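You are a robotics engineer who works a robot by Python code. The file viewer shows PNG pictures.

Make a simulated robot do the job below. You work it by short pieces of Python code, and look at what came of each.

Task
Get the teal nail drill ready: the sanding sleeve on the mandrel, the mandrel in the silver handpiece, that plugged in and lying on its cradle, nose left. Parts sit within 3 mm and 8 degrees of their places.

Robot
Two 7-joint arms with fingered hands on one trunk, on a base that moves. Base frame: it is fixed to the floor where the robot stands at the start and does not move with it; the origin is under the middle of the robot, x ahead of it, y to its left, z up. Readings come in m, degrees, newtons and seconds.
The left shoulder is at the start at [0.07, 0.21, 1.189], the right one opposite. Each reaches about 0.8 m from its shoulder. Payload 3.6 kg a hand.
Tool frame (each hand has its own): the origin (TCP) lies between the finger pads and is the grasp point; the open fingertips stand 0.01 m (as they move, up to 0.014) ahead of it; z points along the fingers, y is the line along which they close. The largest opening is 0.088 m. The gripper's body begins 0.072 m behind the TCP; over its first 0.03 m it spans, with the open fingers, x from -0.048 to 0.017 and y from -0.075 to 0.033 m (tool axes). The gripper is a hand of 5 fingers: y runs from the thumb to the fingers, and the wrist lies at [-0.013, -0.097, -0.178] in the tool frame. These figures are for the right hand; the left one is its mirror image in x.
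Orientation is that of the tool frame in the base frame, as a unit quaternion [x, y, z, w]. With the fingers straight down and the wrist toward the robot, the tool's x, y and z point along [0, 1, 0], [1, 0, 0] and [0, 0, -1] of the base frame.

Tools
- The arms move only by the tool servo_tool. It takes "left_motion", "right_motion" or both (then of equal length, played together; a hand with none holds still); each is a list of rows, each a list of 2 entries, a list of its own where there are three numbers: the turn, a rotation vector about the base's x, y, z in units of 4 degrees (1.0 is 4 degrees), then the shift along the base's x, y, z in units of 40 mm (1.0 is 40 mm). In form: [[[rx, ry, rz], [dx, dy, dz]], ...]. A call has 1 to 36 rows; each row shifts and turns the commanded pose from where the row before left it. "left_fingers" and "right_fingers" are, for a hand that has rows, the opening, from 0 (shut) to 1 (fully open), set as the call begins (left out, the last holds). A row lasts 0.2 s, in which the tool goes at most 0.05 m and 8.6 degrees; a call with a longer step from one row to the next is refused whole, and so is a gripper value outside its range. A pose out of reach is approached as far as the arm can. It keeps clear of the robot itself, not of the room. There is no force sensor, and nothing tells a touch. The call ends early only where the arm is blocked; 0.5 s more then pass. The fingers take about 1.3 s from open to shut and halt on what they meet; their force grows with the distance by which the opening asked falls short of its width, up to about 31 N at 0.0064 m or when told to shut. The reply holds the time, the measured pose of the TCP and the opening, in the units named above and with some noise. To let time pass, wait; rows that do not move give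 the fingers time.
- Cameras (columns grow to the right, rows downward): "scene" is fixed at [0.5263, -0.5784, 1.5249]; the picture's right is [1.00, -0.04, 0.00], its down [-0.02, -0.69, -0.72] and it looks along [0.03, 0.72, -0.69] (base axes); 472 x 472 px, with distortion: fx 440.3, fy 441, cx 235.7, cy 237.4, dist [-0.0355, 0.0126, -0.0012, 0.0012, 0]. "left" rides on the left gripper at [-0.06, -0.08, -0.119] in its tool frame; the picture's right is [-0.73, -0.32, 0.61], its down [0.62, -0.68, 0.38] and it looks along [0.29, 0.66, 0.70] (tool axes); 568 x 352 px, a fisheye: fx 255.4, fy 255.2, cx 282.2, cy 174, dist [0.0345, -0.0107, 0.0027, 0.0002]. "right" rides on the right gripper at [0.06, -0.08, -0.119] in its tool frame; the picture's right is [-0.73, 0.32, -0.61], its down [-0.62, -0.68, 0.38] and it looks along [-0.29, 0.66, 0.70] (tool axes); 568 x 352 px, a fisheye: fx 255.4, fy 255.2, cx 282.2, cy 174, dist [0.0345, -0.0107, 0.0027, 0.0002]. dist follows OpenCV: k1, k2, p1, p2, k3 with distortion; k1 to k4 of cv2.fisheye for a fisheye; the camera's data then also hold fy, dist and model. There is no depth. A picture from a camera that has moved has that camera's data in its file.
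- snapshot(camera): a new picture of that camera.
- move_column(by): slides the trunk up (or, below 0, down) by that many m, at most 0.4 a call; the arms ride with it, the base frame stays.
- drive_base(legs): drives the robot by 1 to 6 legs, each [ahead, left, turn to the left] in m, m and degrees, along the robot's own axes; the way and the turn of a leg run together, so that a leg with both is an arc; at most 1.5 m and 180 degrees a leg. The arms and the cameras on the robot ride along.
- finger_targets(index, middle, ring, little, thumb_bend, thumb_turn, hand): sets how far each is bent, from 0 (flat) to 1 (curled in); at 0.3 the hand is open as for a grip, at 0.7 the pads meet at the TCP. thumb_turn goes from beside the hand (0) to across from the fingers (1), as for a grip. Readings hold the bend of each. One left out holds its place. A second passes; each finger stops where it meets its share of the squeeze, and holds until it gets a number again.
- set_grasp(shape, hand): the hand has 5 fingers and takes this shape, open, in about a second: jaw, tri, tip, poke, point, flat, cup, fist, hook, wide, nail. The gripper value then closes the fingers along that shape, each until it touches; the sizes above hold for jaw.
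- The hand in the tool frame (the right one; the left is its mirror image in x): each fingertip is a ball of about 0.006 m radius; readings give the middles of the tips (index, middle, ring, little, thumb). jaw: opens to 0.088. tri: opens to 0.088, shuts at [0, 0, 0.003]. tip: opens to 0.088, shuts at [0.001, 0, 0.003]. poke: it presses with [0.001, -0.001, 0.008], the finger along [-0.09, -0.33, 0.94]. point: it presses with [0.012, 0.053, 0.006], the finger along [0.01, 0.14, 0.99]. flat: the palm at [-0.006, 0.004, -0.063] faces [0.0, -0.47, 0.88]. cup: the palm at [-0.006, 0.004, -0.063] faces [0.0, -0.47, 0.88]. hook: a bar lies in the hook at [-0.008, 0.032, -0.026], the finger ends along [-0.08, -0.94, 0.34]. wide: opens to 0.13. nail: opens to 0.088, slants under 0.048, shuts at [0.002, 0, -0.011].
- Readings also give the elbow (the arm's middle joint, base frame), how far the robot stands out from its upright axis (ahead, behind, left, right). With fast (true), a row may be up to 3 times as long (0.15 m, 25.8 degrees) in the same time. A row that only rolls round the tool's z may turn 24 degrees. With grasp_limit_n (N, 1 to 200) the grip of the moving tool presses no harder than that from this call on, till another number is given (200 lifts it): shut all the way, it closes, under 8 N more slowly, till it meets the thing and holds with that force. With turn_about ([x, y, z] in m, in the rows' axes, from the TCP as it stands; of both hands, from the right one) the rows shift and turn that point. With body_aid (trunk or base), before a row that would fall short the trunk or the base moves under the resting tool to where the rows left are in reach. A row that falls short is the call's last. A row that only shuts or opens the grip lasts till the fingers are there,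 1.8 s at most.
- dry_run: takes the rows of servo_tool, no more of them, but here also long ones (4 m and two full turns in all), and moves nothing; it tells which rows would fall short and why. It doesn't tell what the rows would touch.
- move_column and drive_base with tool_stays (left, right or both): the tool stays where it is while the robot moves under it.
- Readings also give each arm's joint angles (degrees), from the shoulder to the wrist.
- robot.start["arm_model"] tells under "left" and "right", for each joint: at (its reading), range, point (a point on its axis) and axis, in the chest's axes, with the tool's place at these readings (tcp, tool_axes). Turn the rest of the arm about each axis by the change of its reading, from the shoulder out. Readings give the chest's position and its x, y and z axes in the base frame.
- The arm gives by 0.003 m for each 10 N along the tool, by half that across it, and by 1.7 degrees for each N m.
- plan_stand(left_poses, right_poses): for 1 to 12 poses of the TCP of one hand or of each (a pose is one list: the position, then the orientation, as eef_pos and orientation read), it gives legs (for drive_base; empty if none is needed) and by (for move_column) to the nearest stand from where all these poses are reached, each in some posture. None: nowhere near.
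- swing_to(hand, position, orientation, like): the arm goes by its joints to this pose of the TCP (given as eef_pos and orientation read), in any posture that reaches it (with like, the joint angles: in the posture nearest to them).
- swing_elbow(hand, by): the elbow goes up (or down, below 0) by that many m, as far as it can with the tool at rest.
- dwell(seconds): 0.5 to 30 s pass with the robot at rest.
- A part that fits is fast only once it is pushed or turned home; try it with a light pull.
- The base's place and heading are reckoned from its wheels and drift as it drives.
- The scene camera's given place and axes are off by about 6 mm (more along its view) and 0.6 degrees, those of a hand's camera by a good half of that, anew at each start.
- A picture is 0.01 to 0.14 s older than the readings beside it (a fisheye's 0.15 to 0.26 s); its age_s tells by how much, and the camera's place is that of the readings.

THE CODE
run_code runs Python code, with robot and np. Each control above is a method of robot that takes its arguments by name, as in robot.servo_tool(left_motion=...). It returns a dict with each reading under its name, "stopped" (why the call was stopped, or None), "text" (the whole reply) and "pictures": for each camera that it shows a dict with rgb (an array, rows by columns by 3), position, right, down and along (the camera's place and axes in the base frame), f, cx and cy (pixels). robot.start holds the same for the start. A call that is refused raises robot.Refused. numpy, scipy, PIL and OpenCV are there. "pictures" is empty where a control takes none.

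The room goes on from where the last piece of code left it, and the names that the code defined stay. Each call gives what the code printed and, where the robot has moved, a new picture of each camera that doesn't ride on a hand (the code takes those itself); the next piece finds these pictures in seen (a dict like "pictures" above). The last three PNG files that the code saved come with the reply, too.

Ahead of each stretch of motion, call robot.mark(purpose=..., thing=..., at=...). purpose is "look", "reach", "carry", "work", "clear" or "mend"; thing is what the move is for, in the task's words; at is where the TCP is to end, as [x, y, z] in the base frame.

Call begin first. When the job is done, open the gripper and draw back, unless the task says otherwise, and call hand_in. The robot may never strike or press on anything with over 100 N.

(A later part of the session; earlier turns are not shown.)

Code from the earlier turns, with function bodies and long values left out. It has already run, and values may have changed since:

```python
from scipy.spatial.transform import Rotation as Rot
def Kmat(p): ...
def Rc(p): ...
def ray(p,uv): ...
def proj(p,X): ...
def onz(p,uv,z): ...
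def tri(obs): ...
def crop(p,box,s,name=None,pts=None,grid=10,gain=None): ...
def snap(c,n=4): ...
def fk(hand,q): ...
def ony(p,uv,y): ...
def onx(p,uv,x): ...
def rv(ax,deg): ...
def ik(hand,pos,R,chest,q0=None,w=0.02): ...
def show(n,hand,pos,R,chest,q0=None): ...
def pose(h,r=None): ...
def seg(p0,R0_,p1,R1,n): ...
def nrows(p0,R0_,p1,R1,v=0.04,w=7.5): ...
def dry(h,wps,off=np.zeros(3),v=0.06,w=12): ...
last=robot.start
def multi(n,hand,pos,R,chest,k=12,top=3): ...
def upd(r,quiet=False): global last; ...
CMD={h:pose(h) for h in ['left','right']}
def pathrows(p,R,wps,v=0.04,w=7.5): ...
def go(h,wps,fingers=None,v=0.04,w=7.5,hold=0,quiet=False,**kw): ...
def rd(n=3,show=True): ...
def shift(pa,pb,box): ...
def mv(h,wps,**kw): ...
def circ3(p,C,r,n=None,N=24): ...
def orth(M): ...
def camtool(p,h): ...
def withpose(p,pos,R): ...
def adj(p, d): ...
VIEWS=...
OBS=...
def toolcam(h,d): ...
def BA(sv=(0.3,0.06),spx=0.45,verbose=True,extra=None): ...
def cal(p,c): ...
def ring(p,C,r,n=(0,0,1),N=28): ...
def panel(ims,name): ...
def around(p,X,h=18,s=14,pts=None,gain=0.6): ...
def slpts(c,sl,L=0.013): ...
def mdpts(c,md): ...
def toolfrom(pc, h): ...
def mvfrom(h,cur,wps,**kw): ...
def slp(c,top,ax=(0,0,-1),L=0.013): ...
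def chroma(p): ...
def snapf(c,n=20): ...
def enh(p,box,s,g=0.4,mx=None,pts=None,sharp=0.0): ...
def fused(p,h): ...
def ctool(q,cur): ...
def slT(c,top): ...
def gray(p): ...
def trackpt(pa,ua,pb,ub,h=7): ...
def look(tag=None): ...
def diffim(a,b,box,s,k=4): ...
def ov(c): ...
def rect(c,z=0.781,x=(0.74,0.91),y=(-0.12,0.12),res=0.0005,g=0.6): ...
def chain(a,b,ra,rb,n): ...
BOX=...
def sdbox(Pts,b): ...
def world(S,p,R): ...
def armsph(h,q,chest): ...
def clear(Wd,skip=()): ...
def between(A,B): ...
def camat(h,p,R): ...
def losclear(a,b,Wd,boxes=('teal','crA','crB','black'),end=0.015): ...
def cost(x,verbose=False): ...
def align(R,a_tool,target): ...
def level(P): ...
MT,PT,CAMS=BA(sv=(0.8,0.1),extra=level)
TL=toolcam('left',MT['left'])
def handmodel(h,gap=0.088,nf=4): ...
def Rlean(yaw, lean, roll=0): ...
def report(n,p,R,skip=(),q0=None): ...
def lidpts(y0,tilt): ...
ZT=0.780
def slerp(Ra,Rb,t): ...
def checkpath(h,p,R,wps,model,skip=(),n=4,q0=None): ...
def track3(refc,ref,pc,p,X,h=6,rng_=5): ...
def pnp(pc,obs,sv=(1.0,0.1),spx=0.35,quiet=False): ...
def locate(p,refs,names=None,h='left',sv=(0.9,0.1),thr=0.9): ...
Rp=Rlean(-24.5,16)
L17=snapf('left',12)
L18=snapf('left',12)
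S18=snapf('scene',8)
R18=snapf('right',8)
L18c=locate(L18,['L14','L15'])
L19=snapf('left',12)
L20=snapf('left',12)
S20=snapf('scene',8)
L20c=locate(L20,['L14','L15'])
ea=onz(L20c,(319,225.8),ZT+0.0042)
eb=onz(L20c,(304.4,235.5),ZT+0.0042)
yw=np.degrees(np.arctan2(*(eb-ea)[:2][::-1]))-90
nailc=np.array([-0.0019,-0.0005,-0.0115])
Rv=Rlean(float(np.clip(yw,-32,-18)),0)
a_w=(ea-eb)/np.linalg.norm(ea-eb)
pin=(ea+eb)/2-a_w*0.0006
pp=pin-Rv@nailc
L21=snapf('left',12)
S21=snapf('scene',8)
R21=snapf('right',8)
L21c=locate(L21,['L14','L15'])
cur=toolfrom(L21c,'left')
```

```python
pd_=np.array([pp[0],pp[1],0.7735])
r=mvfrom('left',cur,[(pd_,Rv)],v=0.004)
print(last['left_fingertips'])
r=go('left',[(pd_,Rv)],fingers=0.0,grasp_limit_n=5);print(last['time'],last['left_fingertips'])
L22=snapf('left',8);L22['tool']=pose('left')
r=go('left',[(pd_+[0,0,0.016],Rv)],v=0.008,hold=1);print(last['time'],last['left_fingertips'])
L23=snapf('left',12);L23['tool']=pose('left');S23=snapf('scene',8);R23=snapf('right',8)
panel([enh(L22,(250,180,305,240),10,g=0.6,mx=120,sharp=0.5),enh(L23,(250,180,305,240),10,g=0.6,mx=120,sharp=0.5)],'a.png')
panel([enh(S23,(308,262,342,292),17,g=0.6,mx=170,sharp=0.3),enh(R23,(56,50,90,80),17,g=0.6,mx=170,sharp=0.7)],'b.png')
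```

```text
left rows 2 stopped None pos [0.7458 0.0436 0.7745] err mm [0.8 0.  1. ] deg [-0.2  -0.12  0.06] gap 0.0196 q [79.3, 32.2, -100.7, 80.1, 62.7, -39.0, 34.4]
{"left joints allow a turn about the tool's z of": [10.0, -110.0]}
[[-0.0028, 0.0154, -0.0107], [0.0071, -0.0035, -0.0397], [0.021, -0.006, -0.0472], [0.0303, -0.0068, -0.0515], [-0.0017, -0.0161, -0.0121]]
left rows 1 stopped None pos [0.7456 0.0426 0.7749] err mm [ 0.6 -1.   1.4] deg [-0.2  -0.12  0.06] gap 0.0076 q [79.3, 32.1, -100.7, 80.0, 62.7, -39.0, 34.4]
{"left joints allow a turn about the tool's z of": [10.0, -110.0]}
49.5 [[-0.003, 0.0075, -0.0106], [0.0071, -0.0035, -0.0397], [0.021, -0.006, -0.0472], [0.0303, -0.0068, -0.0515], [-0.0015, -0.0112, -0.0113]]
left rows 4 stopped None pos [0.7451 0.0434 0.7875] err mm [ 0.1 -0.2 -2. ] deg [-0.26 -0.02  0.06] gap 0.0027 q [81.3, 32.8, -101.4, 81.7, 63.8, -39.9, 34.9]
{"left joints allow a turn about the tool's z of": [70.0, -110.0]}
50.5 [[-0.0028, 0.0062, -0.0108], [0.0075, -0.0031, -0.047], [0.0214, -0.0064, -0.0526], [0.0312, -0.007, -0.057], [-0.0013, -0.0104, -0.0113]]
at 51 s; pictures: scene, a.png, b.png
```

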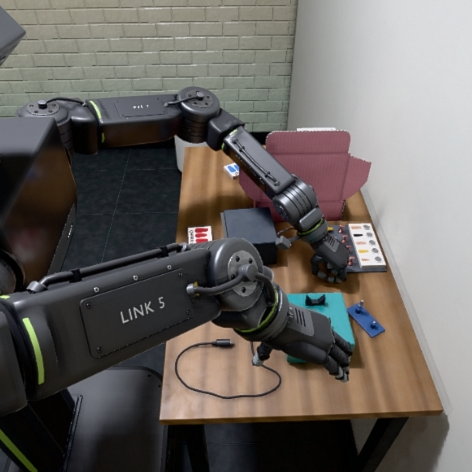

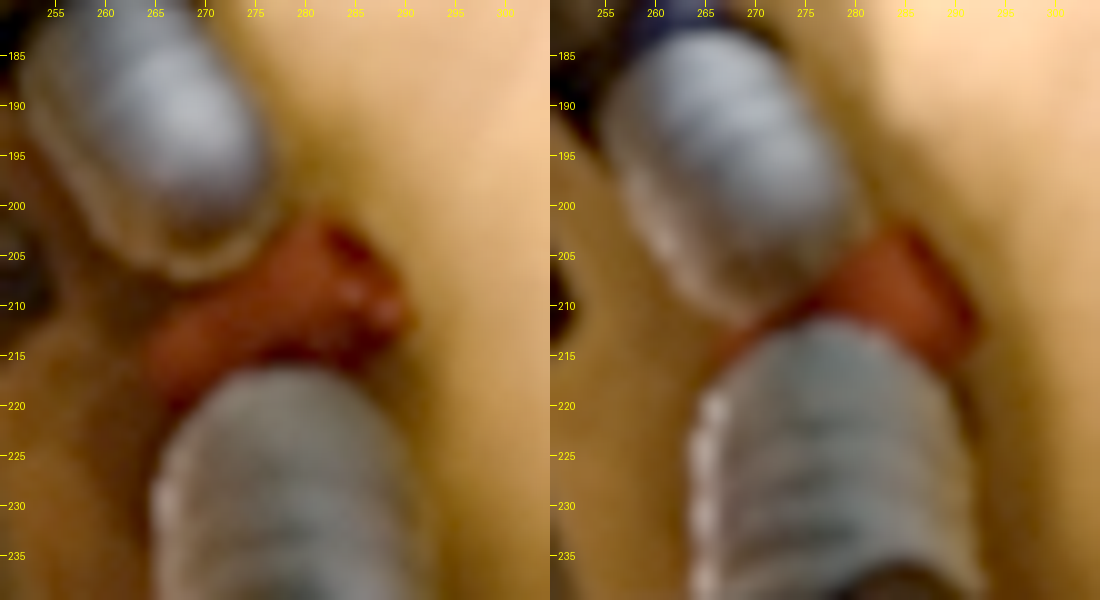

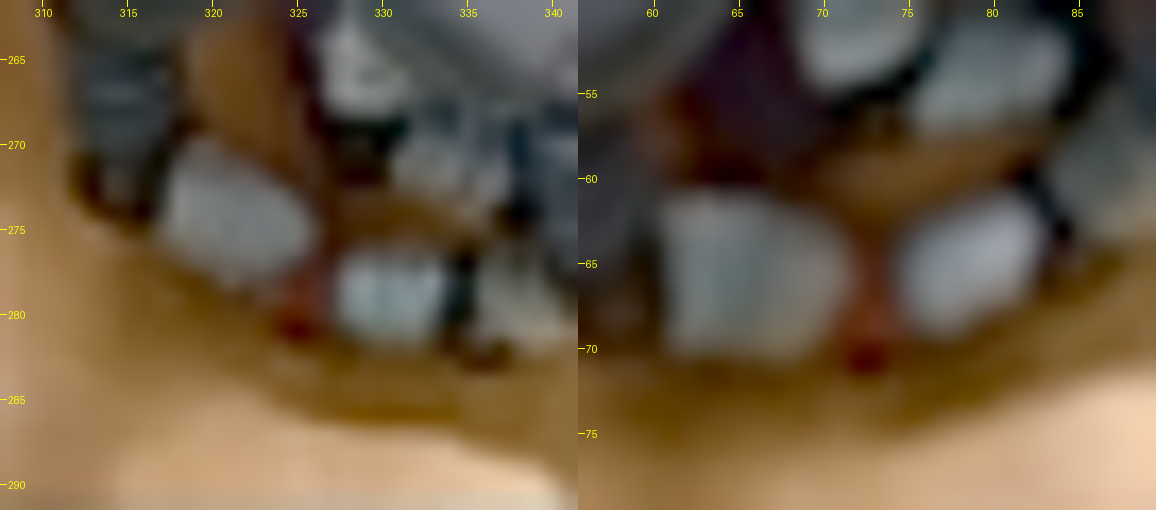

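```python
for z in [-8,-6.5,-5]: print(onz(TL,(288,207),z/1000)*1000)
sb=np.array([-0.0088,-0.002,-0.0063])
def nailmodel(g=0.009):
    S=handmodel('left',0.02,0);keep=[s for s in S if not(abs(s[0]+0.006)<0.0012 and s[1]>-0.01 and s[2]>-0.059 and s[3]<0.012) and not(abs(s[0])<1e-6 and s[1]<-0.01 and s[2]>-0.05)]
    keep+=chain((-0.005,0.03,-0.055),(-0.004,0.04,-0.018),0.011,0.009,3)+chain((-0.003,0.03,-0.013),(-0.002,g,-0.011),0.0075,0.006,3)
    keep+=chain((0,-0.038,-0.05),(0,-0.036,-0.02),0.011,0.009,3)+chain((-0.001,-0.028,-0.016),(-0.0015,-g-0.002,-0.0115),0.008,0.0075,3)
    return np.array(keep)
HN=nailmodel()
cur=toolfrom(cal(fused(L23,'left'),'left'),'left')
Rs=Rlean(-85,-78);spot=np.array([0.656,-0.085,0.8415]);ps=spot+[0,0,0.0015]-Rs@sb;print(ps)
wps=[([0.735,0.04,0.815],slerp(Rv,Rs,0.08)),([0.695,0.02,0.865],slerp(Rv,Rs,0.38)),([0.655,-0.03,0.885],slerp(Rv,Rs,0.72)),(ps+[0,0,0.02],Rs),(ps+[0,0,0.006],Rs)]
checkpath('left',*cur,wps+[(ps,Rs)],HN)
dry('left',wps+[(ps,Rs)]);
```

```text
[-9.6392 -1.8328 -8.    ]
[-8.9309 -0.7242 -6.5   ]
[-8.2225  0.3843 -5.    ]
[ 0.6641 -0.0863  0.8503]
[0.735 0.04  0.815] [ 74  35 -87  89  52 -50  31] m31 {'table': 18, 'wing': 18, 'card': 19}
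[0.695 0.02  0.865] [ 76  40 -91 111  27 -56  33] m25 {'teal': 27, 'crA': 35, 'wing': 40}
[ 0.655 -0.03   0.885] [ 43  32 -64 122  -1 -62  -5] m18 {'crA': 21, 'teal': 36, 'crB': 45}
[ 0.664 -0.086  0.87 ] [ 28  21 -56 113 -14 -42 -35] m23 {'crB': 16, 'leo': 19, 'teal': 19}
[ 0.664 -0.086  0.856] [ 27  21 -57 111 -16 -40 -33] m32 {'leo': 5, 'teal': 5, 'crB': 15}
[ 0.664 -0.086  0.85 ] [ 27  21 -57 110 -17 -39 -32] m33 {'leo': -1, 'teal': -1, 'table': 9}
12 every row is in reach
left fingertips at the last pose, as now bent (base frame): [[0.654, -0.093, 0.85], [0.62, -0.087, 0.868], [0.617, -0.085, 0.883], [0.614, -0.084, 0.893], [0.651, -0.077, 0.852]]
at 51 s; pictures: scene
```

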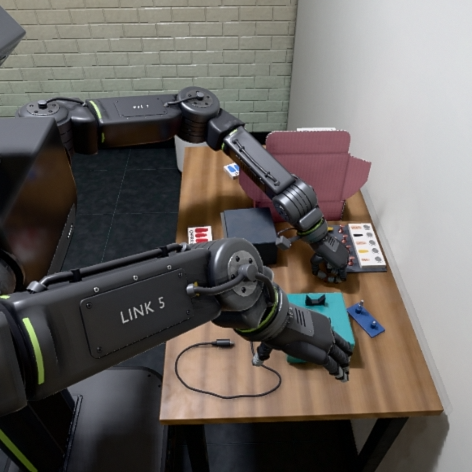

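```python
Rs=Rlean(-77,-79);spot=np.array([0.656,-0.087,0.8415]);ps=spot+[0,0,0.0012]-Rs@sb
wps=[([0.735,0.04,0.815],slerp(Rv,Rs,0.08)),([0.695,0.02,0.865],slerp(Rv,Rs,0.38)),([0.655,-0.03,0.885],slerp(Rv,Rs,0.72)),(ps+[0,0,0.02],Rs),(ps+[0,0,0.005],Rs)]
BOX['leo']=((0.43,-0.012,ZT),(0.542,0.055,0.79))
checkpath('left',*cur,wps+[(ps,Rs)],HN)
robot.mark(purpose='mend',thing='sanding sleeve',at=ps.round(4).tolist())
r=mvfrom('left',cur,wps,v=0.025,w=8.3,hold=1);print(last['time'],last['left_fingertips'])
L24=snapf('left',12);L24['tool']=pose('left');S24=snapf('scene',8);R24=snapf('right',12)
crop(L24,(0,0,568,352),2,'a.png',grid=50,gain=0.7)
c=proj(cal(R24,'right'),spot).astype(int)
panel([enh(L24,(250,180,305,240),10,g=0.6,mx=170,sharp=0.5),enh(R24,(c[0]-20,c[1]-25,c[0]+20,c[1]+15),15,g=0.7,sharp=0.7)],'b.png')
```

```text
[0.735 0.04  0.815] [ 74  35 -88  89  52 -50  32] m31 {'table': 18, 'wing': 19, 'card': 19}
[0.695 0.02  0.865] [ 80  38 -96 110  27 -59  38] m22 {'teal': 27, 'crA': 34, 'wing': 43}
[ 0.655 -0.03   0.885] [ 39  27 -61 121  -6 -70  -7] m11 {'crA': 20, 'teal': 35, 'crB': 43}
[ 0.664 -0.087  0.87 ] [ 23  14 -53 111 -24 -48 -35] m17 {'crB': 12, 'teal': 19, 'leo': 22}
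[ 0.664 -0.087  0.855] [ 23  15 -54 110 -27 -46 -32] m33 {'teal': 4, 'leo': 10, 'crB': 11}
[ 0.664 -0.087  0.85 ] [ 22  15 -55 109 -28 -45 -31] m35 {'teal': -1, 'leo': 6, 'table': 7}
left rows 16 stopped None pos [ 0.6644 -0.0874  0.8571] err mm [ 0.3 -0.2  2. ] deg [ 0.19 -0.12 -0.21] gap 0.0008 q [79.7, 19.7, -116.6, 111.0, -19.9, -71.6, 28.5]
{"left joints allow a turn about the tool's z of": [120.0, -100.0]}
54.3 [[-0.0035, 0.0052, -0.0118], [0.0062, -0.004, -0.0467], [0.0207, -0.0036, -0.0537], [0.0312, -0.0046, -0.0569], [-0.0019, -0.0095, -0.0105]]
at 54 s; pictures: scene, a.png, b.png
```

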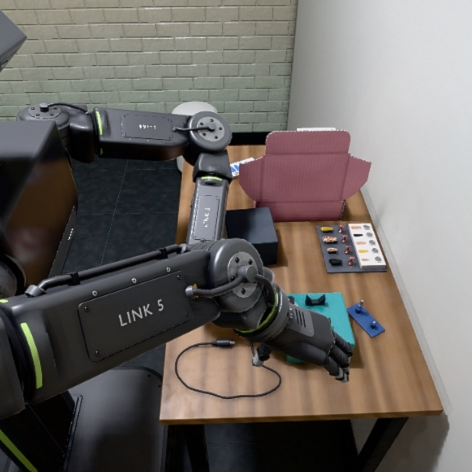

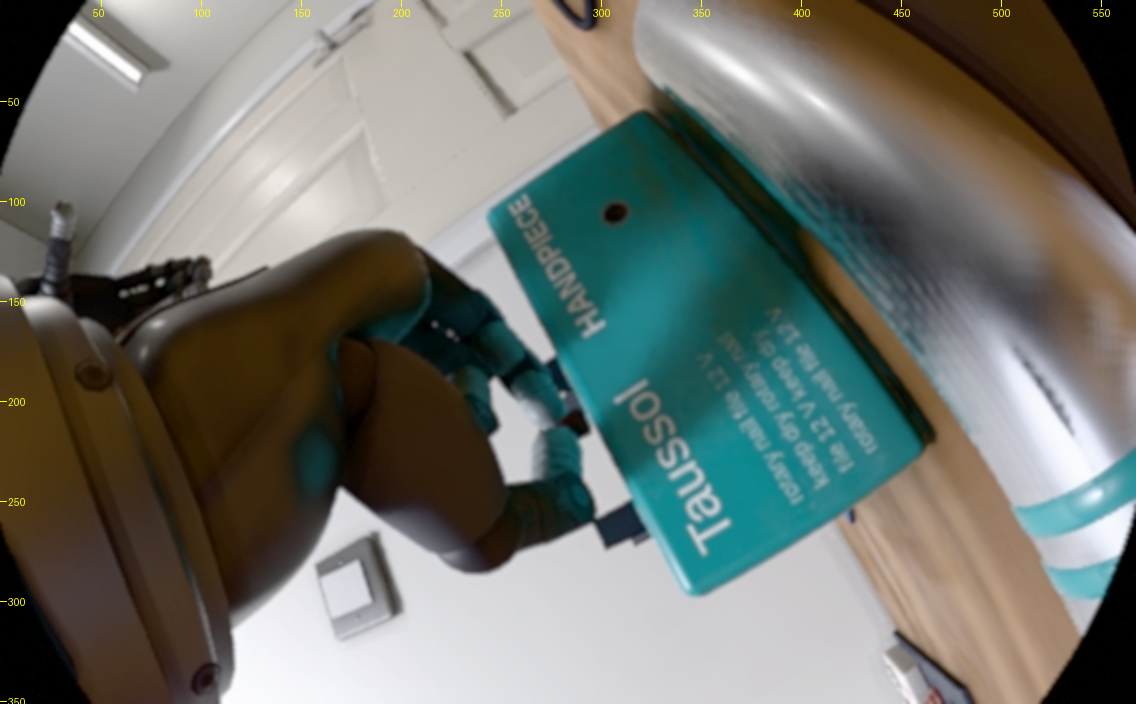

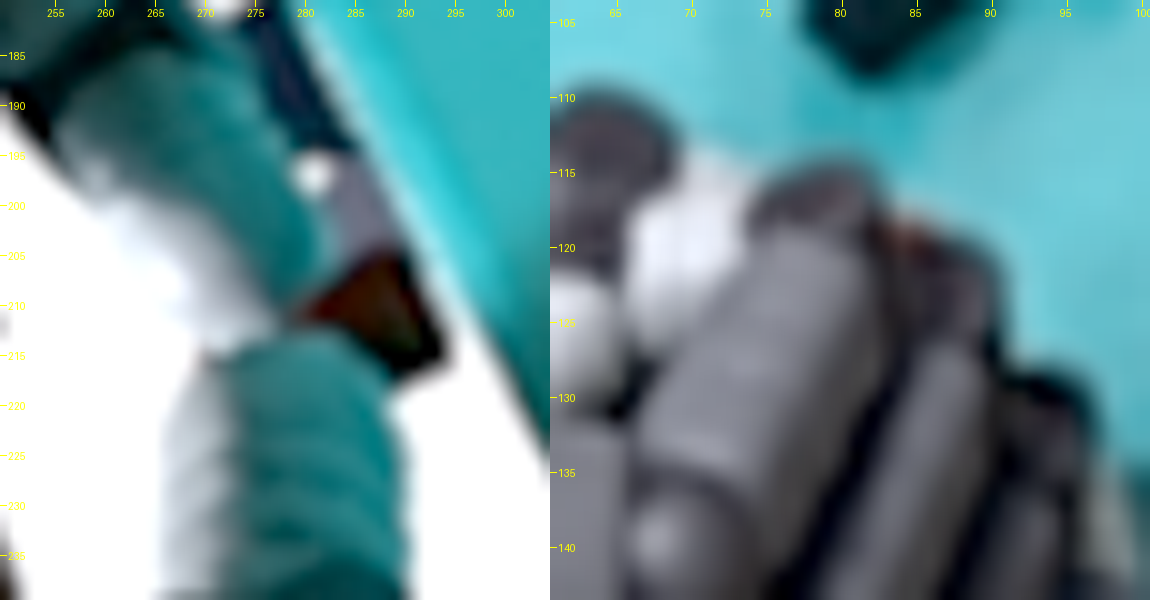

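```python
L24c=cal(fused(L24,'left'),'left');cur=toolfrom(L24c,'left');print(cur[0],proj(L24c,PT['socket']))
sb=np.array([-0.009,-0.002,-0.0036]);print('bottom',cur[0]+cur[1]@sb)
dz=0.8422-(cur[0]+cur[1]@sb)[2];print(dz)
r=mvfrom('left',cur,[(cur[0]+[0,0,dz],cur[1])],v=0.01)
L25=snapf('left',8);L25['tool']=pose('left')
r=go('left',[CMD['left']],fingers=0.3,hold=1);print(last['time'],last['left_fingertips'])
L26=snapf('left',12);L26['tool']=pose('left');R26=snapf('right',12)
panel([enh(L25,(245,175,305,245),9,g=0.6,mx=200,sharp=0.5),enh(L26,(245,175,305,245),9,g=0.6,mx=200,sharp=0.5)],'a.png')
enh(R26,(c[0]-25,c[1]-25,c[0]+25,c[1]+15),15,g=0.7,sharp=0.7).save('b.png')
```

```text
[ 0.664  -0.0874  0.857 ] [311.8311 105.5187]
bottom [ 0.6585 -0.0866  0.8488]
-0.006603195535712203
left rows 1 stopped None pos [ 0.665  -0.0888  0.8511] err mm [ 1.  -1.4  0.7] deg [-0.07  0.    0.09] gap 0.0008 q [78.9, 19.4, -116.8, 110.2, -20.7, -71.4, 28.9]
{"left joints allow a turn about the tool's z of": [120.0, -100.0]}
left rows 2 stopped None pos [ 0.6649 -0.0891  0.8491] err mm [ 0.9 -1.7 -1.3] deg [-0.07  0.    0.09] gap 0.0254 q [78.8, 19.4, -116.8, 110.2, -20.8, -71.5, 28.9]
{"left joints allow a turn about the tool's z of": [120.0, -100.0]}
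56.6 [[-0.001, 0.0181, -0.0103], [0.0077, -0.0036, -0.0405], [0.0209, -0.0063, -0.0473], [0.0301, -0.0078, -0.0522], [-0.0011, -0.0199, -0.0107]]
at 57 s; pictures: scene, a.png, b.png
```

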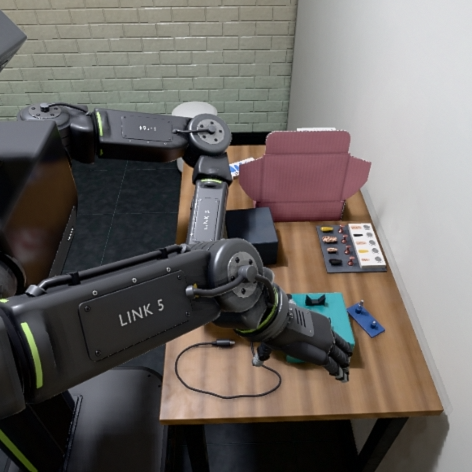

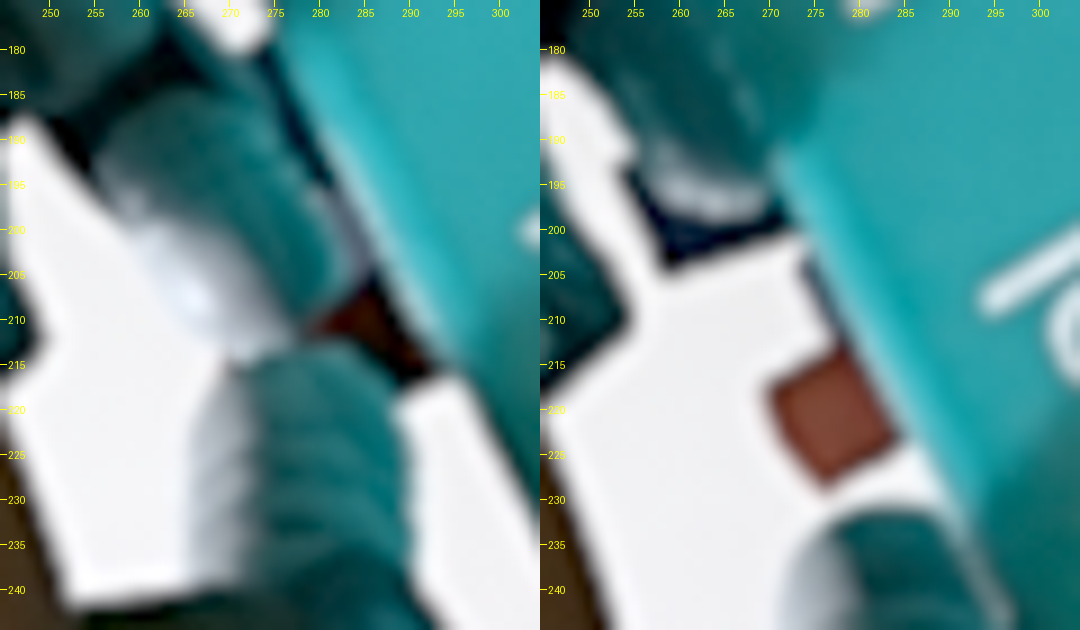

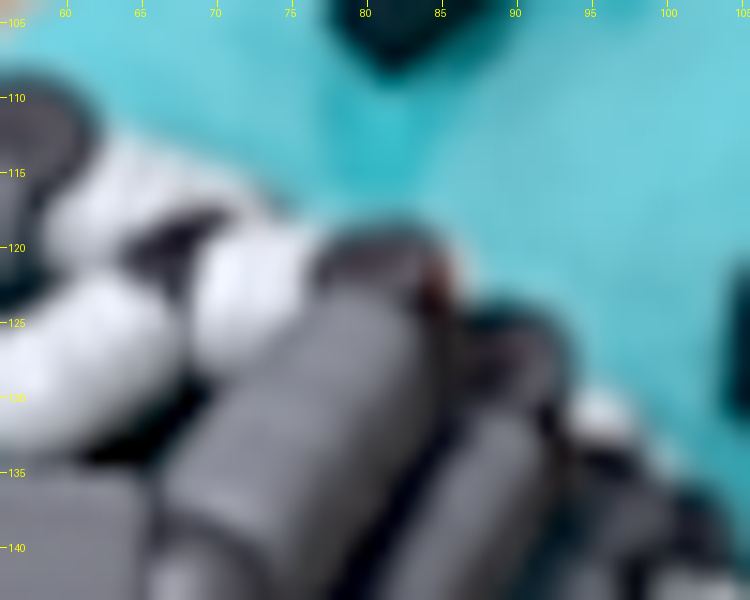

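```python
L26c=cal(fused(L26,'left'),'left');cur=toolfrom(L26c,'left')
s3=onz(L26c,(273.2,222.8),0.8415+0.013);print(s3, onx(L26c,(273.2,222.8),0.661))
R0v=Rlean(0,0)
wps=[(cur[0]+[-0.004,0,0.028],cur[1]),([0.657,-0.085,0.897],slerp(cur[1],R0v,0.5)),([0.659,-0.085,0.887],R0v)]
checkpath('left',*cur,wps,nailmodel(0.018))
checkpath('left',np.array([0.659,-0.085,0.887]),R0v,[([0.661,-0.085,0.8525],R0v)],handmodel('left',0.016,2),q0=[92,21,-105,100,54,-57,69])
dry('left',wps+[([0.661,-0.085,0.8525],R0v)]);
```

```text
[ 0.6591 -0.0865  0.8545] [ 0.661  -0.0872  0.8551]
[ 0.661 -0.088  0.878] [ 23  14 -53 113 -23 -49 -36] m19 {'teal': 5, 'leo': 11, 'crB': 11}
[ 0.657 -0.085  0.897] [ 20 -14 -37 110 -31 -78 -18] m3 {'crB': 22, 'crA': 32, 'teal': 33}
[ 0.659 -0.085  0.887] [ 19 -23 -22 104 -27 -81  14] m-1 {'crB': 34, 'crA': 35, 'teal': 49}
[ 0.661 -0.085  0.852] [ 103   10 -118   97   59  -64  100] m17 {'teal': 2, 'crA': 4, 'crB': 9}
12 every row is in reach
left fingertips at the last pose, as now bent (base frame): [[0.679, -0.085, 0.863], [0.657, -0.077, 0.893], [0.654, -0.063, 0.9], [0.653, -0.054, 0.905], [0.64, -0.085, 0.864]]
at 57 s; pictures: scene
```

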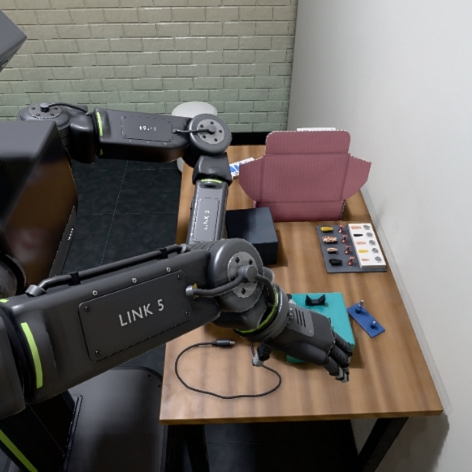

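```python
R0v=Rlean(-3,0)
wps=[(cur[0]+[-0.004,0,0.028],cur[1]),([0.657,-0.085,0.895],Rlean(-52,-32)),([0.659,-0.0855,0.890],R0v)]
robot.mark(purpose='mend',thing='sanding sleeve',at=[0.66,-0.086,0.852])
r=mvfrom('left',cur,wps,v=0.015,w=8.3)
r=upd(robot.set_grasp(shape='tri',hand='left'),True)
L27=snapf('left',8);L27['tool']=pose('left')
r=go('left',[CMD['left']],fingers=0.17,hold=1);print(last['time'],last['left_fingertips'])
L28=snapf('left',16);L28['tool']=pose('left')
crop(L28,(0,0,568,352),2,'a.png',grid=50,gain=0.7)
enh(L28,(265,170,365,280),9,g=0.7,sharp=0.5).save('b.png')
```

```text
left rows 16 stopped None pos [ 0.6587 -0.0871  0.8908] err mm [-0.3 -1.6  0.8] deg [ 0.09  0.24 -0.16] gap 0.0254 q [100.9, 15.0, -107.4, 99.8, 59.6, -70.8, 91.0]
{"left joints allow a turn about the tool's z of": [120.0, -70.0]}
left rows 2 stopped None pos [ 0.6583 -0.0874  0.891 ] err mm [-0.7 -1.9  1. ] deg [ 0.41  0.07 -0.24] gap 0.0154 q [100.9, 14.9, -107.4, 99.9, 59.6, -70.9, 91.0]
{"left joints allow a turn about the tool's z of": [120.0, -70.0]}
63.8 [[-0.0066, 0.0127, 0.0023], [0.0073, 0.0137, 0.0028], [0.0212, -0.0057, -0.0467], [0.0313, -0.007, -0.0525], [0.0004, -0.0138, 0.002]]
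at 64 s; pictures: scene, a.png, b.png
```

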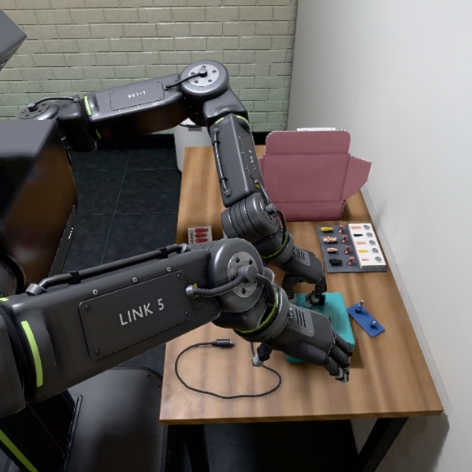

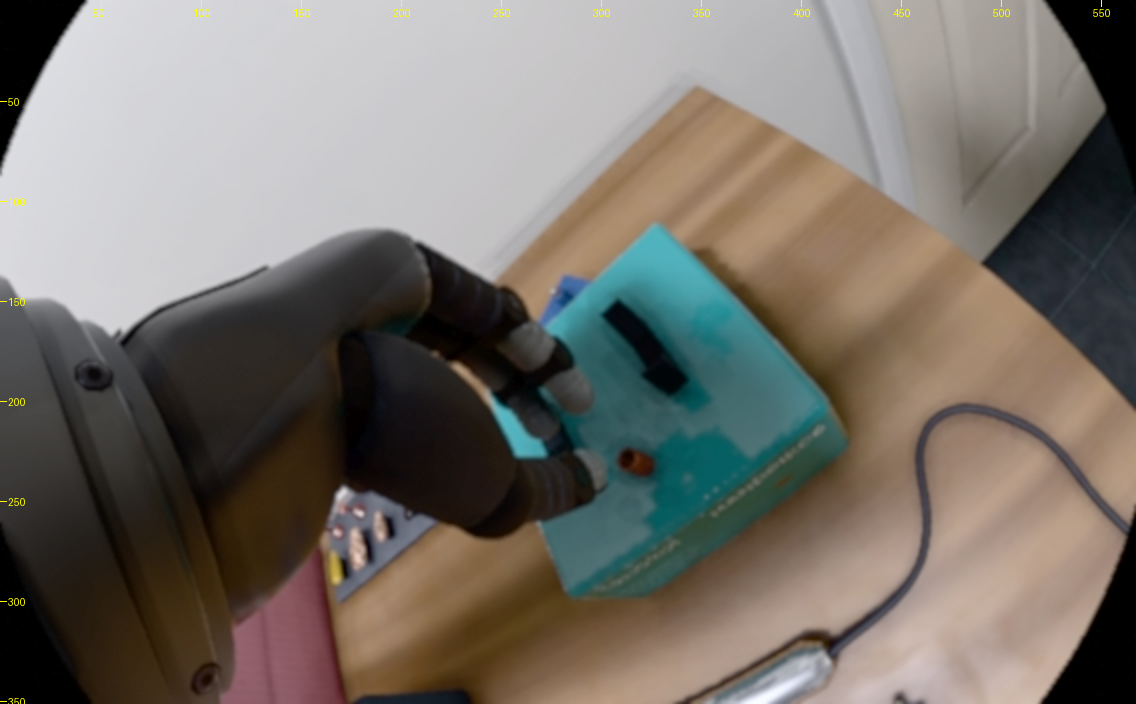

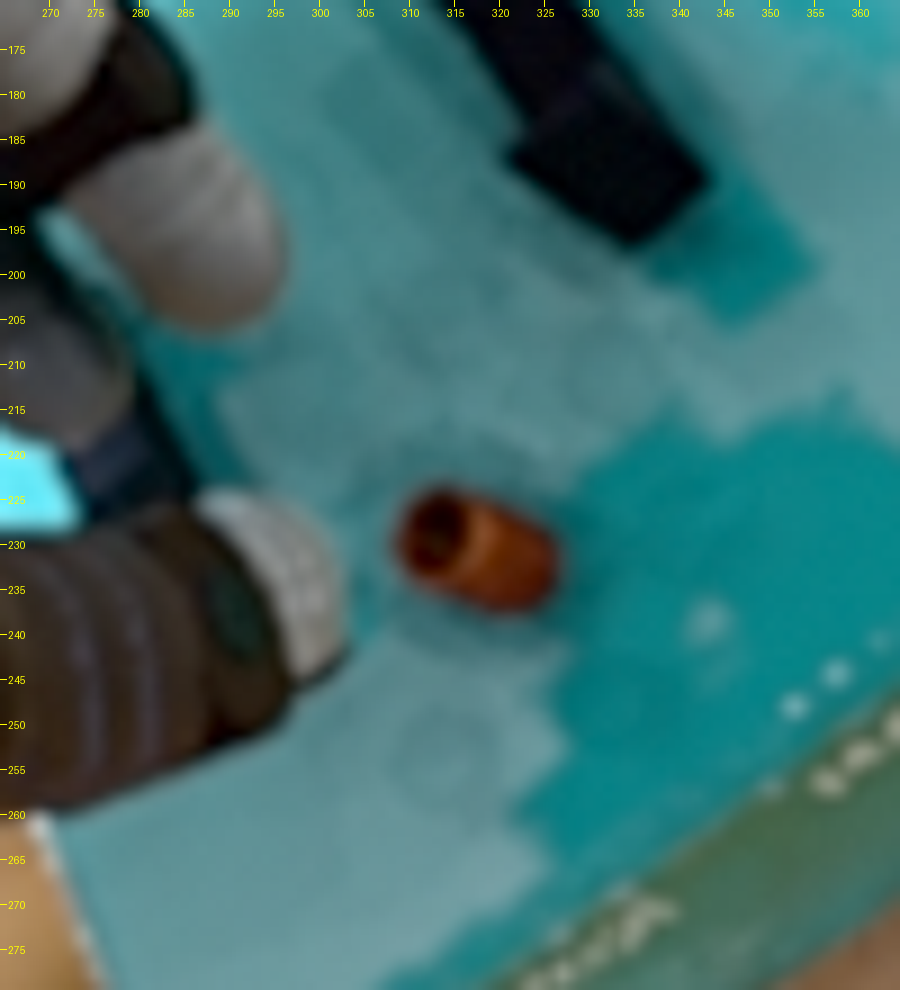

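```python
enh(L28,(270,100,430,260),6,g=0.6,sharp=0.5).save('a.png')
panel([enh(L24,(290,90,325,125),15,g=0.7,sharp=0.5),enh(L26,(280,90,315,125),15,g=0.7,sharp=0.5)],'b.png')
panel([enh(L24,(235,40,480,305),2,g=0.7),enh(L26,(225,40,470,305),2,g=0.7)],'c.png')
```

```text
at 64 s; pictures: a.png, b.png, c.png
```

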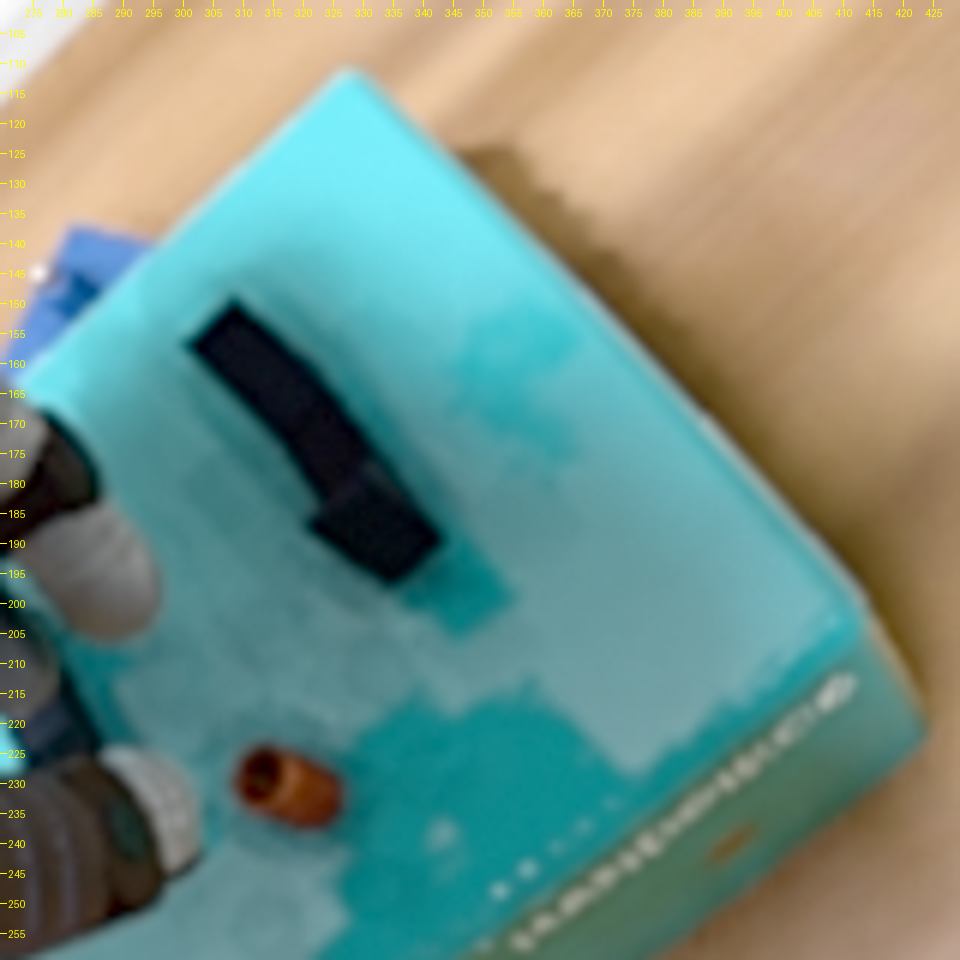

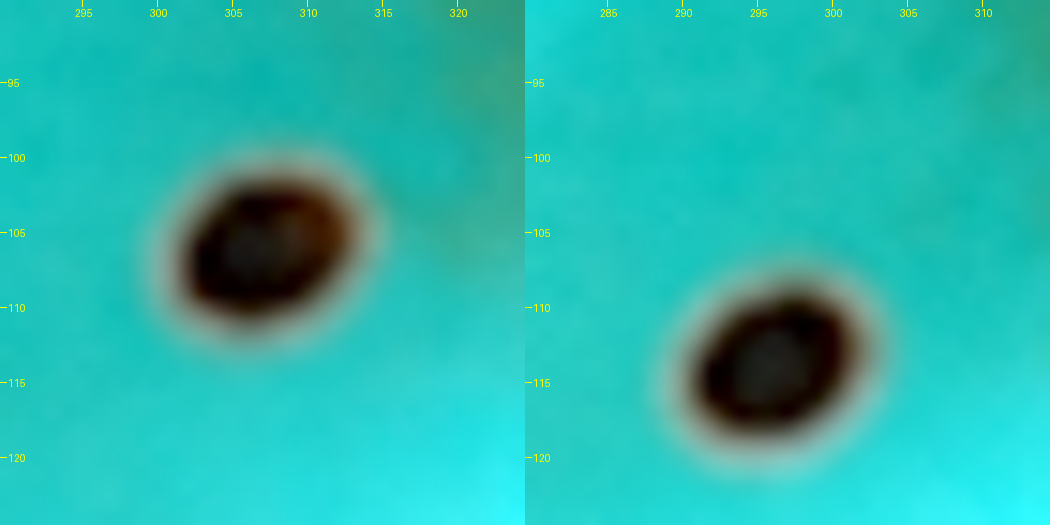

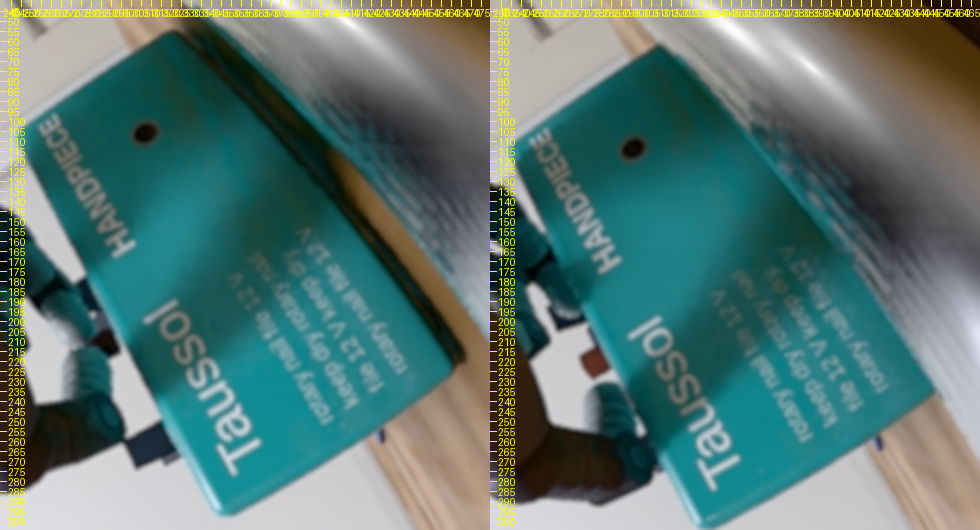

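```python
for v,p in dict(L24=L24,L26=L26,L28=L28).items(): VIEWS[v]=(fused(p,'left'),'left','B')
for n,uv in dict(B_near_base_py=(334.5,197.5),B_near_base_my=(343.6,189.5),B_near_py=(320,187),B_far_my=(308.5,148.8),B_far_py=(300,157),pl_b=(281.3,136.3),socket=(391.8,240.4)).items(): OBS[n]['L28']=uv
OBS['socket'].update(L24=(307.3,106.1),L26=(296.0,113.8));OBS['B_near_py']['L26']=(258.3,205.5);OBS['A_near_py']['L24']=(302.5,273.5);OBS['A_near_my']['L24']=(296.7,260.7)
OBS['s3_top']=dict(L26=(272.9,223.3),L28=(313.2,228.8))
MT,PT,CAMS=BA(sv=(0.8,0.1),extra=level,verbose=False);TL=toolcam('left',MT['left']);TR=toolcam('right',MT['right']);print(MT)
for n in ['socket','s3_top','m2_top','m2_fl','B_near_base_py','B_near_base_my','B_near_py','A_near_py','B_far_base_py']: print(n,np.round(PT[n]*1000,1),{v:np.round(proj(CAMS[v],PT[n])-uv,1).tolist() for v,uv in OBS[n].items()})
cur=toolfrom(CAMS['L28'],'left');s3=PT['s3_top'].copy();print(cur[0],onz(CAMS['L28'],(321.3,232),0.8415))
s_t=np.array([0.0002,0.0012,-0.0022])
tgt=s3-R0v@s_t;print(tgt)
r=mvfrom('left',cur,[(tgt+[0,0,0.02],R0v),(tgt+[0,0,0.001],R0v)],v=0.008,hold=3)
L29=snapf('left',16);L29['tool']=pose('left')
L29c=locate(L29,['L28']);cur=toolfrom(L29c,'left');print(cur[0],'sleeve top in tool',cur[1].T@(s3-cur[0])*1000,Rot.from_matrix(cur[1]@R0v.T).as_rotvec(degrees=True))
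enh(L29,(255,185,315,245),15,g=0.6,mx=130,sharp=0.5,pts=slp(L29c,s3)).save('a.png')
enh(L29,(260,90,440,270),5,g=0.6,sharp=0.5,pts=proj(L29c,[PT[n] for n in PT if n[:2] in ('B_','so')])).save('b.png')
```

```text
{'left': array([ 2.7082,  3.6567,  3.4771, -0.2588, -0.2   ,  0.0256]), 'right': array([ 1.8165, -0.8356, -2.8332, -0.0973,  0.1035, -0.0054]), 'scene': array([ 0.129 ,  3.6404,  0.1965, -0.1279, -0.2786, -0.167 ])}
socket [ 632.  -119.7  810.2] {'R0': [0.0, 0.1], 'L0': [0.1, -0.1], 'R1': [-0.2, 0.1], 'L28': [-0.2, -0.1], 'L24': [0.0, 0.2], 'L26': [-0.0, -0.2]}
s3_top [659.4 -85.8 854.8] {'L26': [0.0, 0.2], 'L28': [0.2, -0.1]}
m2_top [794.6 -40.9 823.3] {'L14': [0.2, 0.0], 'L15': [-0.2, 0.0], 'S0': [0.1, -0.0]}
m2_fl [794.5 -39.9 809.5] {'L14': [0.1, 0.0], 'L15': [0.1, -0.0], 'S0': [0.5, -0.9]}
B_near_base_py [ 675.2 -108.1  842.7] {'L1': [-0.3, 0.5], 'L2': [0.1, 0.1], 'L0': [-0.6, 0.3], 'L6': [0.1, -0.4], 'L28': [-0.0, 0.1]}
B_near_base_my [ 676.  -117.1  841.6] {'S0': [0.1, -0.2], 'R1': [0.1, -0.1], 'R0': [0.2, 0.4], 'L28': [-0.0, 0.1]}
B_near_py [ 675.7 -108.2  864. ] {'S0': [0.0, 0.2], 'R1': [0.0, -0.0], 'L2': [-0.1, -0.4], 'L28': [-0.0, 0.6], 'L26': [0.1, 0.1]}
A_near_py [675.4 -54.3 863.8] {'S0': [-0.1, 0.5], 'R1': [-0.6, 0.4], 'L2': [0.1, 0.4], 'L6': [0.3, -0.1], 'L14': [-0.5, -0.5], 'L24': [0.9, 0.4]}
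B_far_base_py [ 710.6 -108.4  842.5] {'L2': [-0.0, 0.1], 'L3': [0.2, 0.0], 'L6': [-0.2, -0.0]}
[ 0.6575 -0.0858  0.8908] [ 0.6605 -0.085   0.8415]
[ 0.6582 -0.0859  0.8526]
left rows 9 stopped None pos [ 0.6591 -0.0867  0.852 ] err mm [ 0.9 -0.8 -1.6] deg [-0.17 -0.16 -0.24] gap 0.0159 q [97.3, 14.2, -110.4, 99.0, 54.6, -68.4, 94.1]
{"left joints allow a turn about the tool's z of": [50.0, -70.0]}
['B_far_my', 'B_near_base_py', 'B_far_py', 'B_near_py', 'B_near_base_my']
pnp d [-0.88  0.68  0.19 -0.05 -0.01 -0.02] res [0.1, 0.9, 0.8, 1.0, 0.4]
[ 0.6588 -0.0852  0.8525] sleeve top in tool [-0.5723  0.5704 -2.3255] [-0.1193 -0.1195 -0.1255]
at 66 s; pictures: scene, a.png, b.png
```

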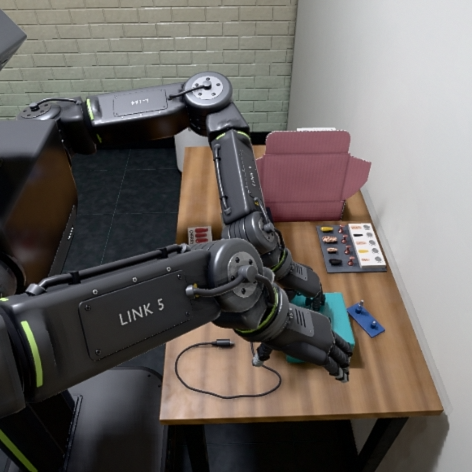

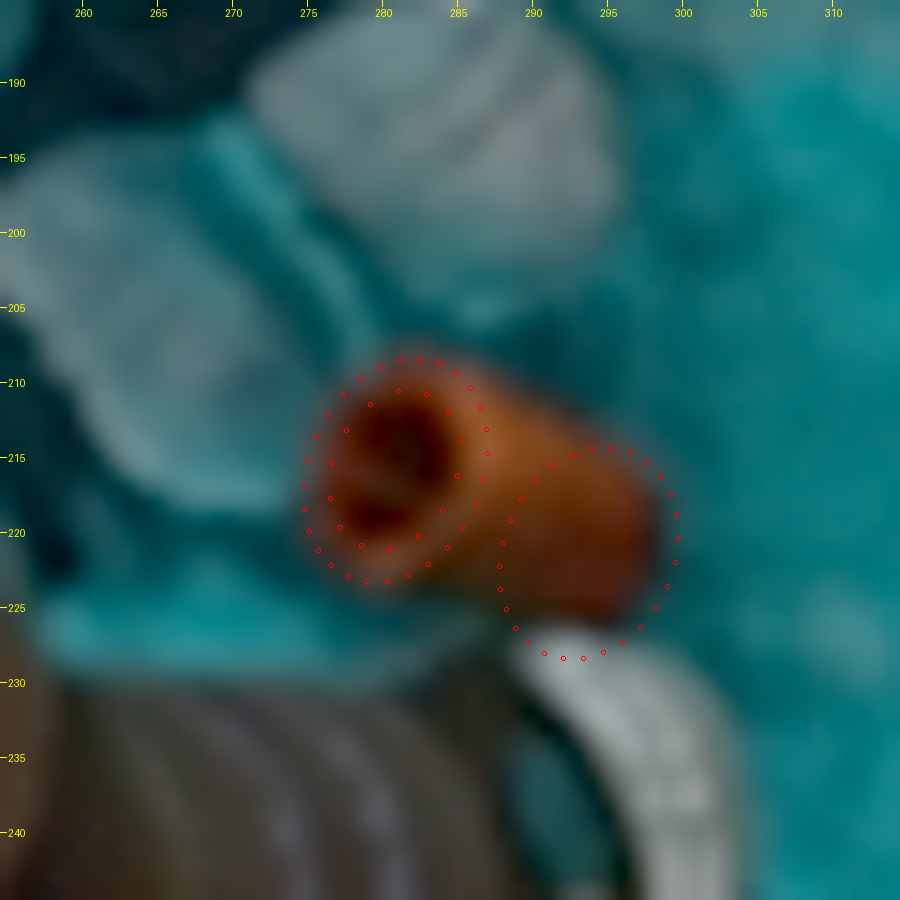

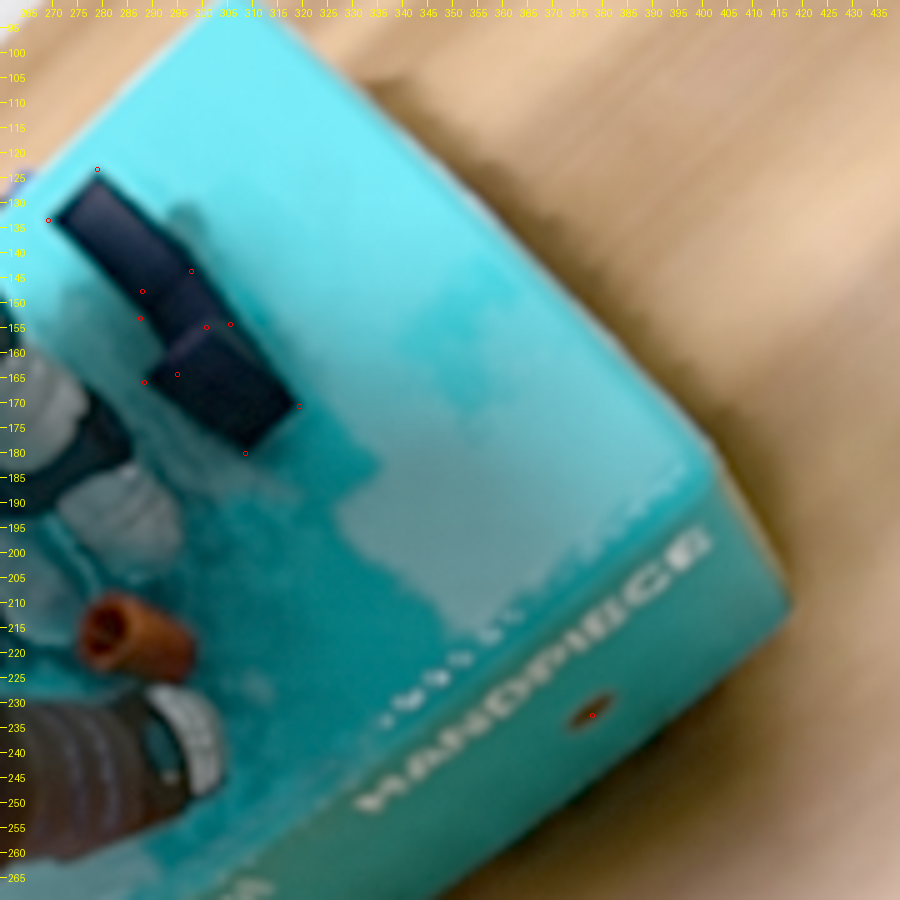

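```python
tgt=cur[0]+cur[1]@np.array([-0.0009,-0.0013,0])
r=mvfrom('left',cur,[(tgt,R0v)],hold=2)
L30=snapf('left',12);L30['tool']=pose('left')
CAMS['L29']=L29c;VIEWS_T={'L29':L29}
def rel(p,ref,refc,pts,h='left'):
    pc=cal(fused(p,h),h);obs=[]
    for X in pts:
        X=PT[X] if isinstance(X,str) else X
        u,c=track3(refc,ref,pc,p,X)
        if c>0.9: obs.append((X,u))
    return pnp(pc,obs,sv=(1.0,0.1),spx=0.25)
TP=['B_near_base_py','B_near_base_my','B_near_py','B_far_my','B_far_py','socket',onx(L29c,(335,249),0.632),onx(L29c,(398,199),0.632)]
L30c=rel(L30,L29,L29c,TP);cur=toolfrom(L30c,'left');print(cur[0],'sleeve top in tool',cur[1].T@(s3-cur[0])*1000)
enh(L30,(255,185,315,245),15,g=0.6,mx=130,sharp=0.5,pts=slp(L30c,s3)).save('a.png')
```

```text
left rows 3 stopped None pos [ 0.6589 -0.0859  0.853 ] err mm [1.4 0.1 0.5] deg [-0.16  0.    0.25] gap 0.0159 q [97.3, 14.0, -110.2, 99.0, 54.8, -68.9, 94.6]
{"left joints allow a turn about the tool's z of": [50.0, -70.0]}
pnp d [-0.36  0.1  -0.22  0.03 -0.    0.04] res [0.4, 0.5, 0.2, 0.2, 0.1, 0.0, 0.1, 0.2]
[ 0.6579 -0.086   0.853 ] sleeve top in tool [ 0.2329  1.4411 -1.7906]
at 66 s; pictures: scene, a.png
```

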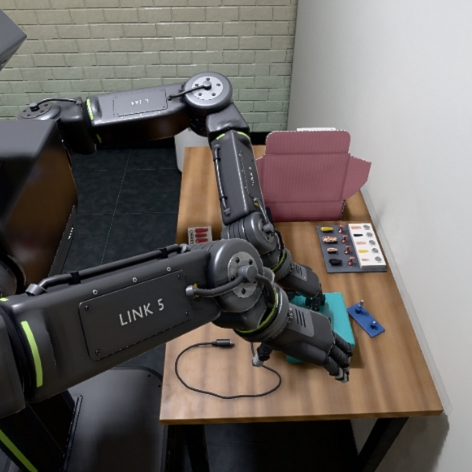

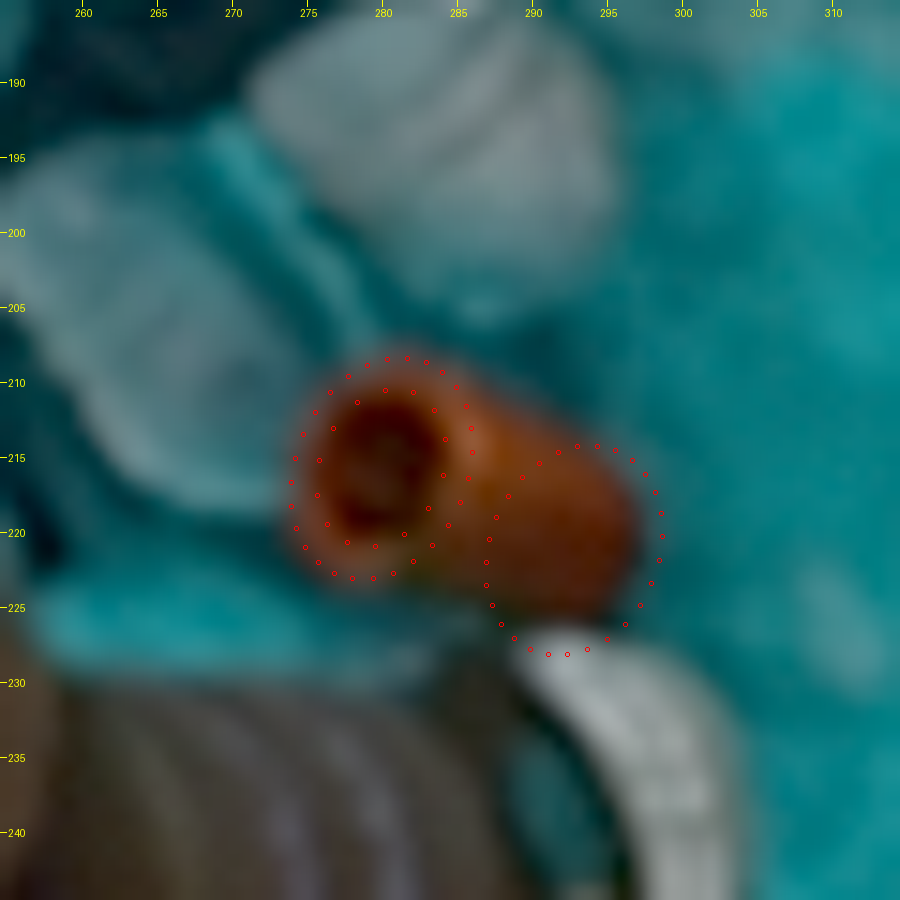

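```python
CMD['left']=cur
r=go('left',[cur],fingers=0.037,grasp_limit_n=2,hold=2);print(last['time'],last['left_fingertips'])
L31=snapf('left',16);L31['tool']=pose('left')
L31c=rel(L31,L29,L29c,TP);cur=toolfrom(L31c,'left');print(cur[0],'old sleeve top in tool',cur[1].T@(s3-cur[0])*1000)
panel([enh(L31,(262,195,304,240),14,g=0.55,mx=100,sharp=0.7),enh(L31,(262,195,304,240),14,g=0.55,mx=100,sharp=0.7,pts=slp(L31c,s3))],'a.png')
```

```text
left rows 3 stopped None pos [ 0.6589 -0.0857  0.853 ] err mm [ 1.   0.3 -0. ] deg [ 0.07  0.1  -0.04] gap 0.0051 q [97.3, 14.0, -110.3, 99.0, 54.7, -68.9, 94.6]
{"left joints allow a turn about the tool's z of": [50.0, -70.0]}
67.8 [[-0.0078, 0.0065, 0.0032], [0.0061, 0.0075, 0.0029], [0.0204, -0.0058, -0.0488], [0.0295, -0.0066, -0.0539], [0.0003, -0.008, 0.0015]]
pnp d [-0.13  0.1  -0.46  0.01 -0.01 -0.  ] res [0.5, 0.3, 0.4, 0.0, 0.1, 0.0, 0.2, 0.2]
[ 0.6577 -0.086   0.8531] old sleeve top in tool [ 0.2662  1.6742 -1.7763]
at 68 s; pictures: scene, a.png
```

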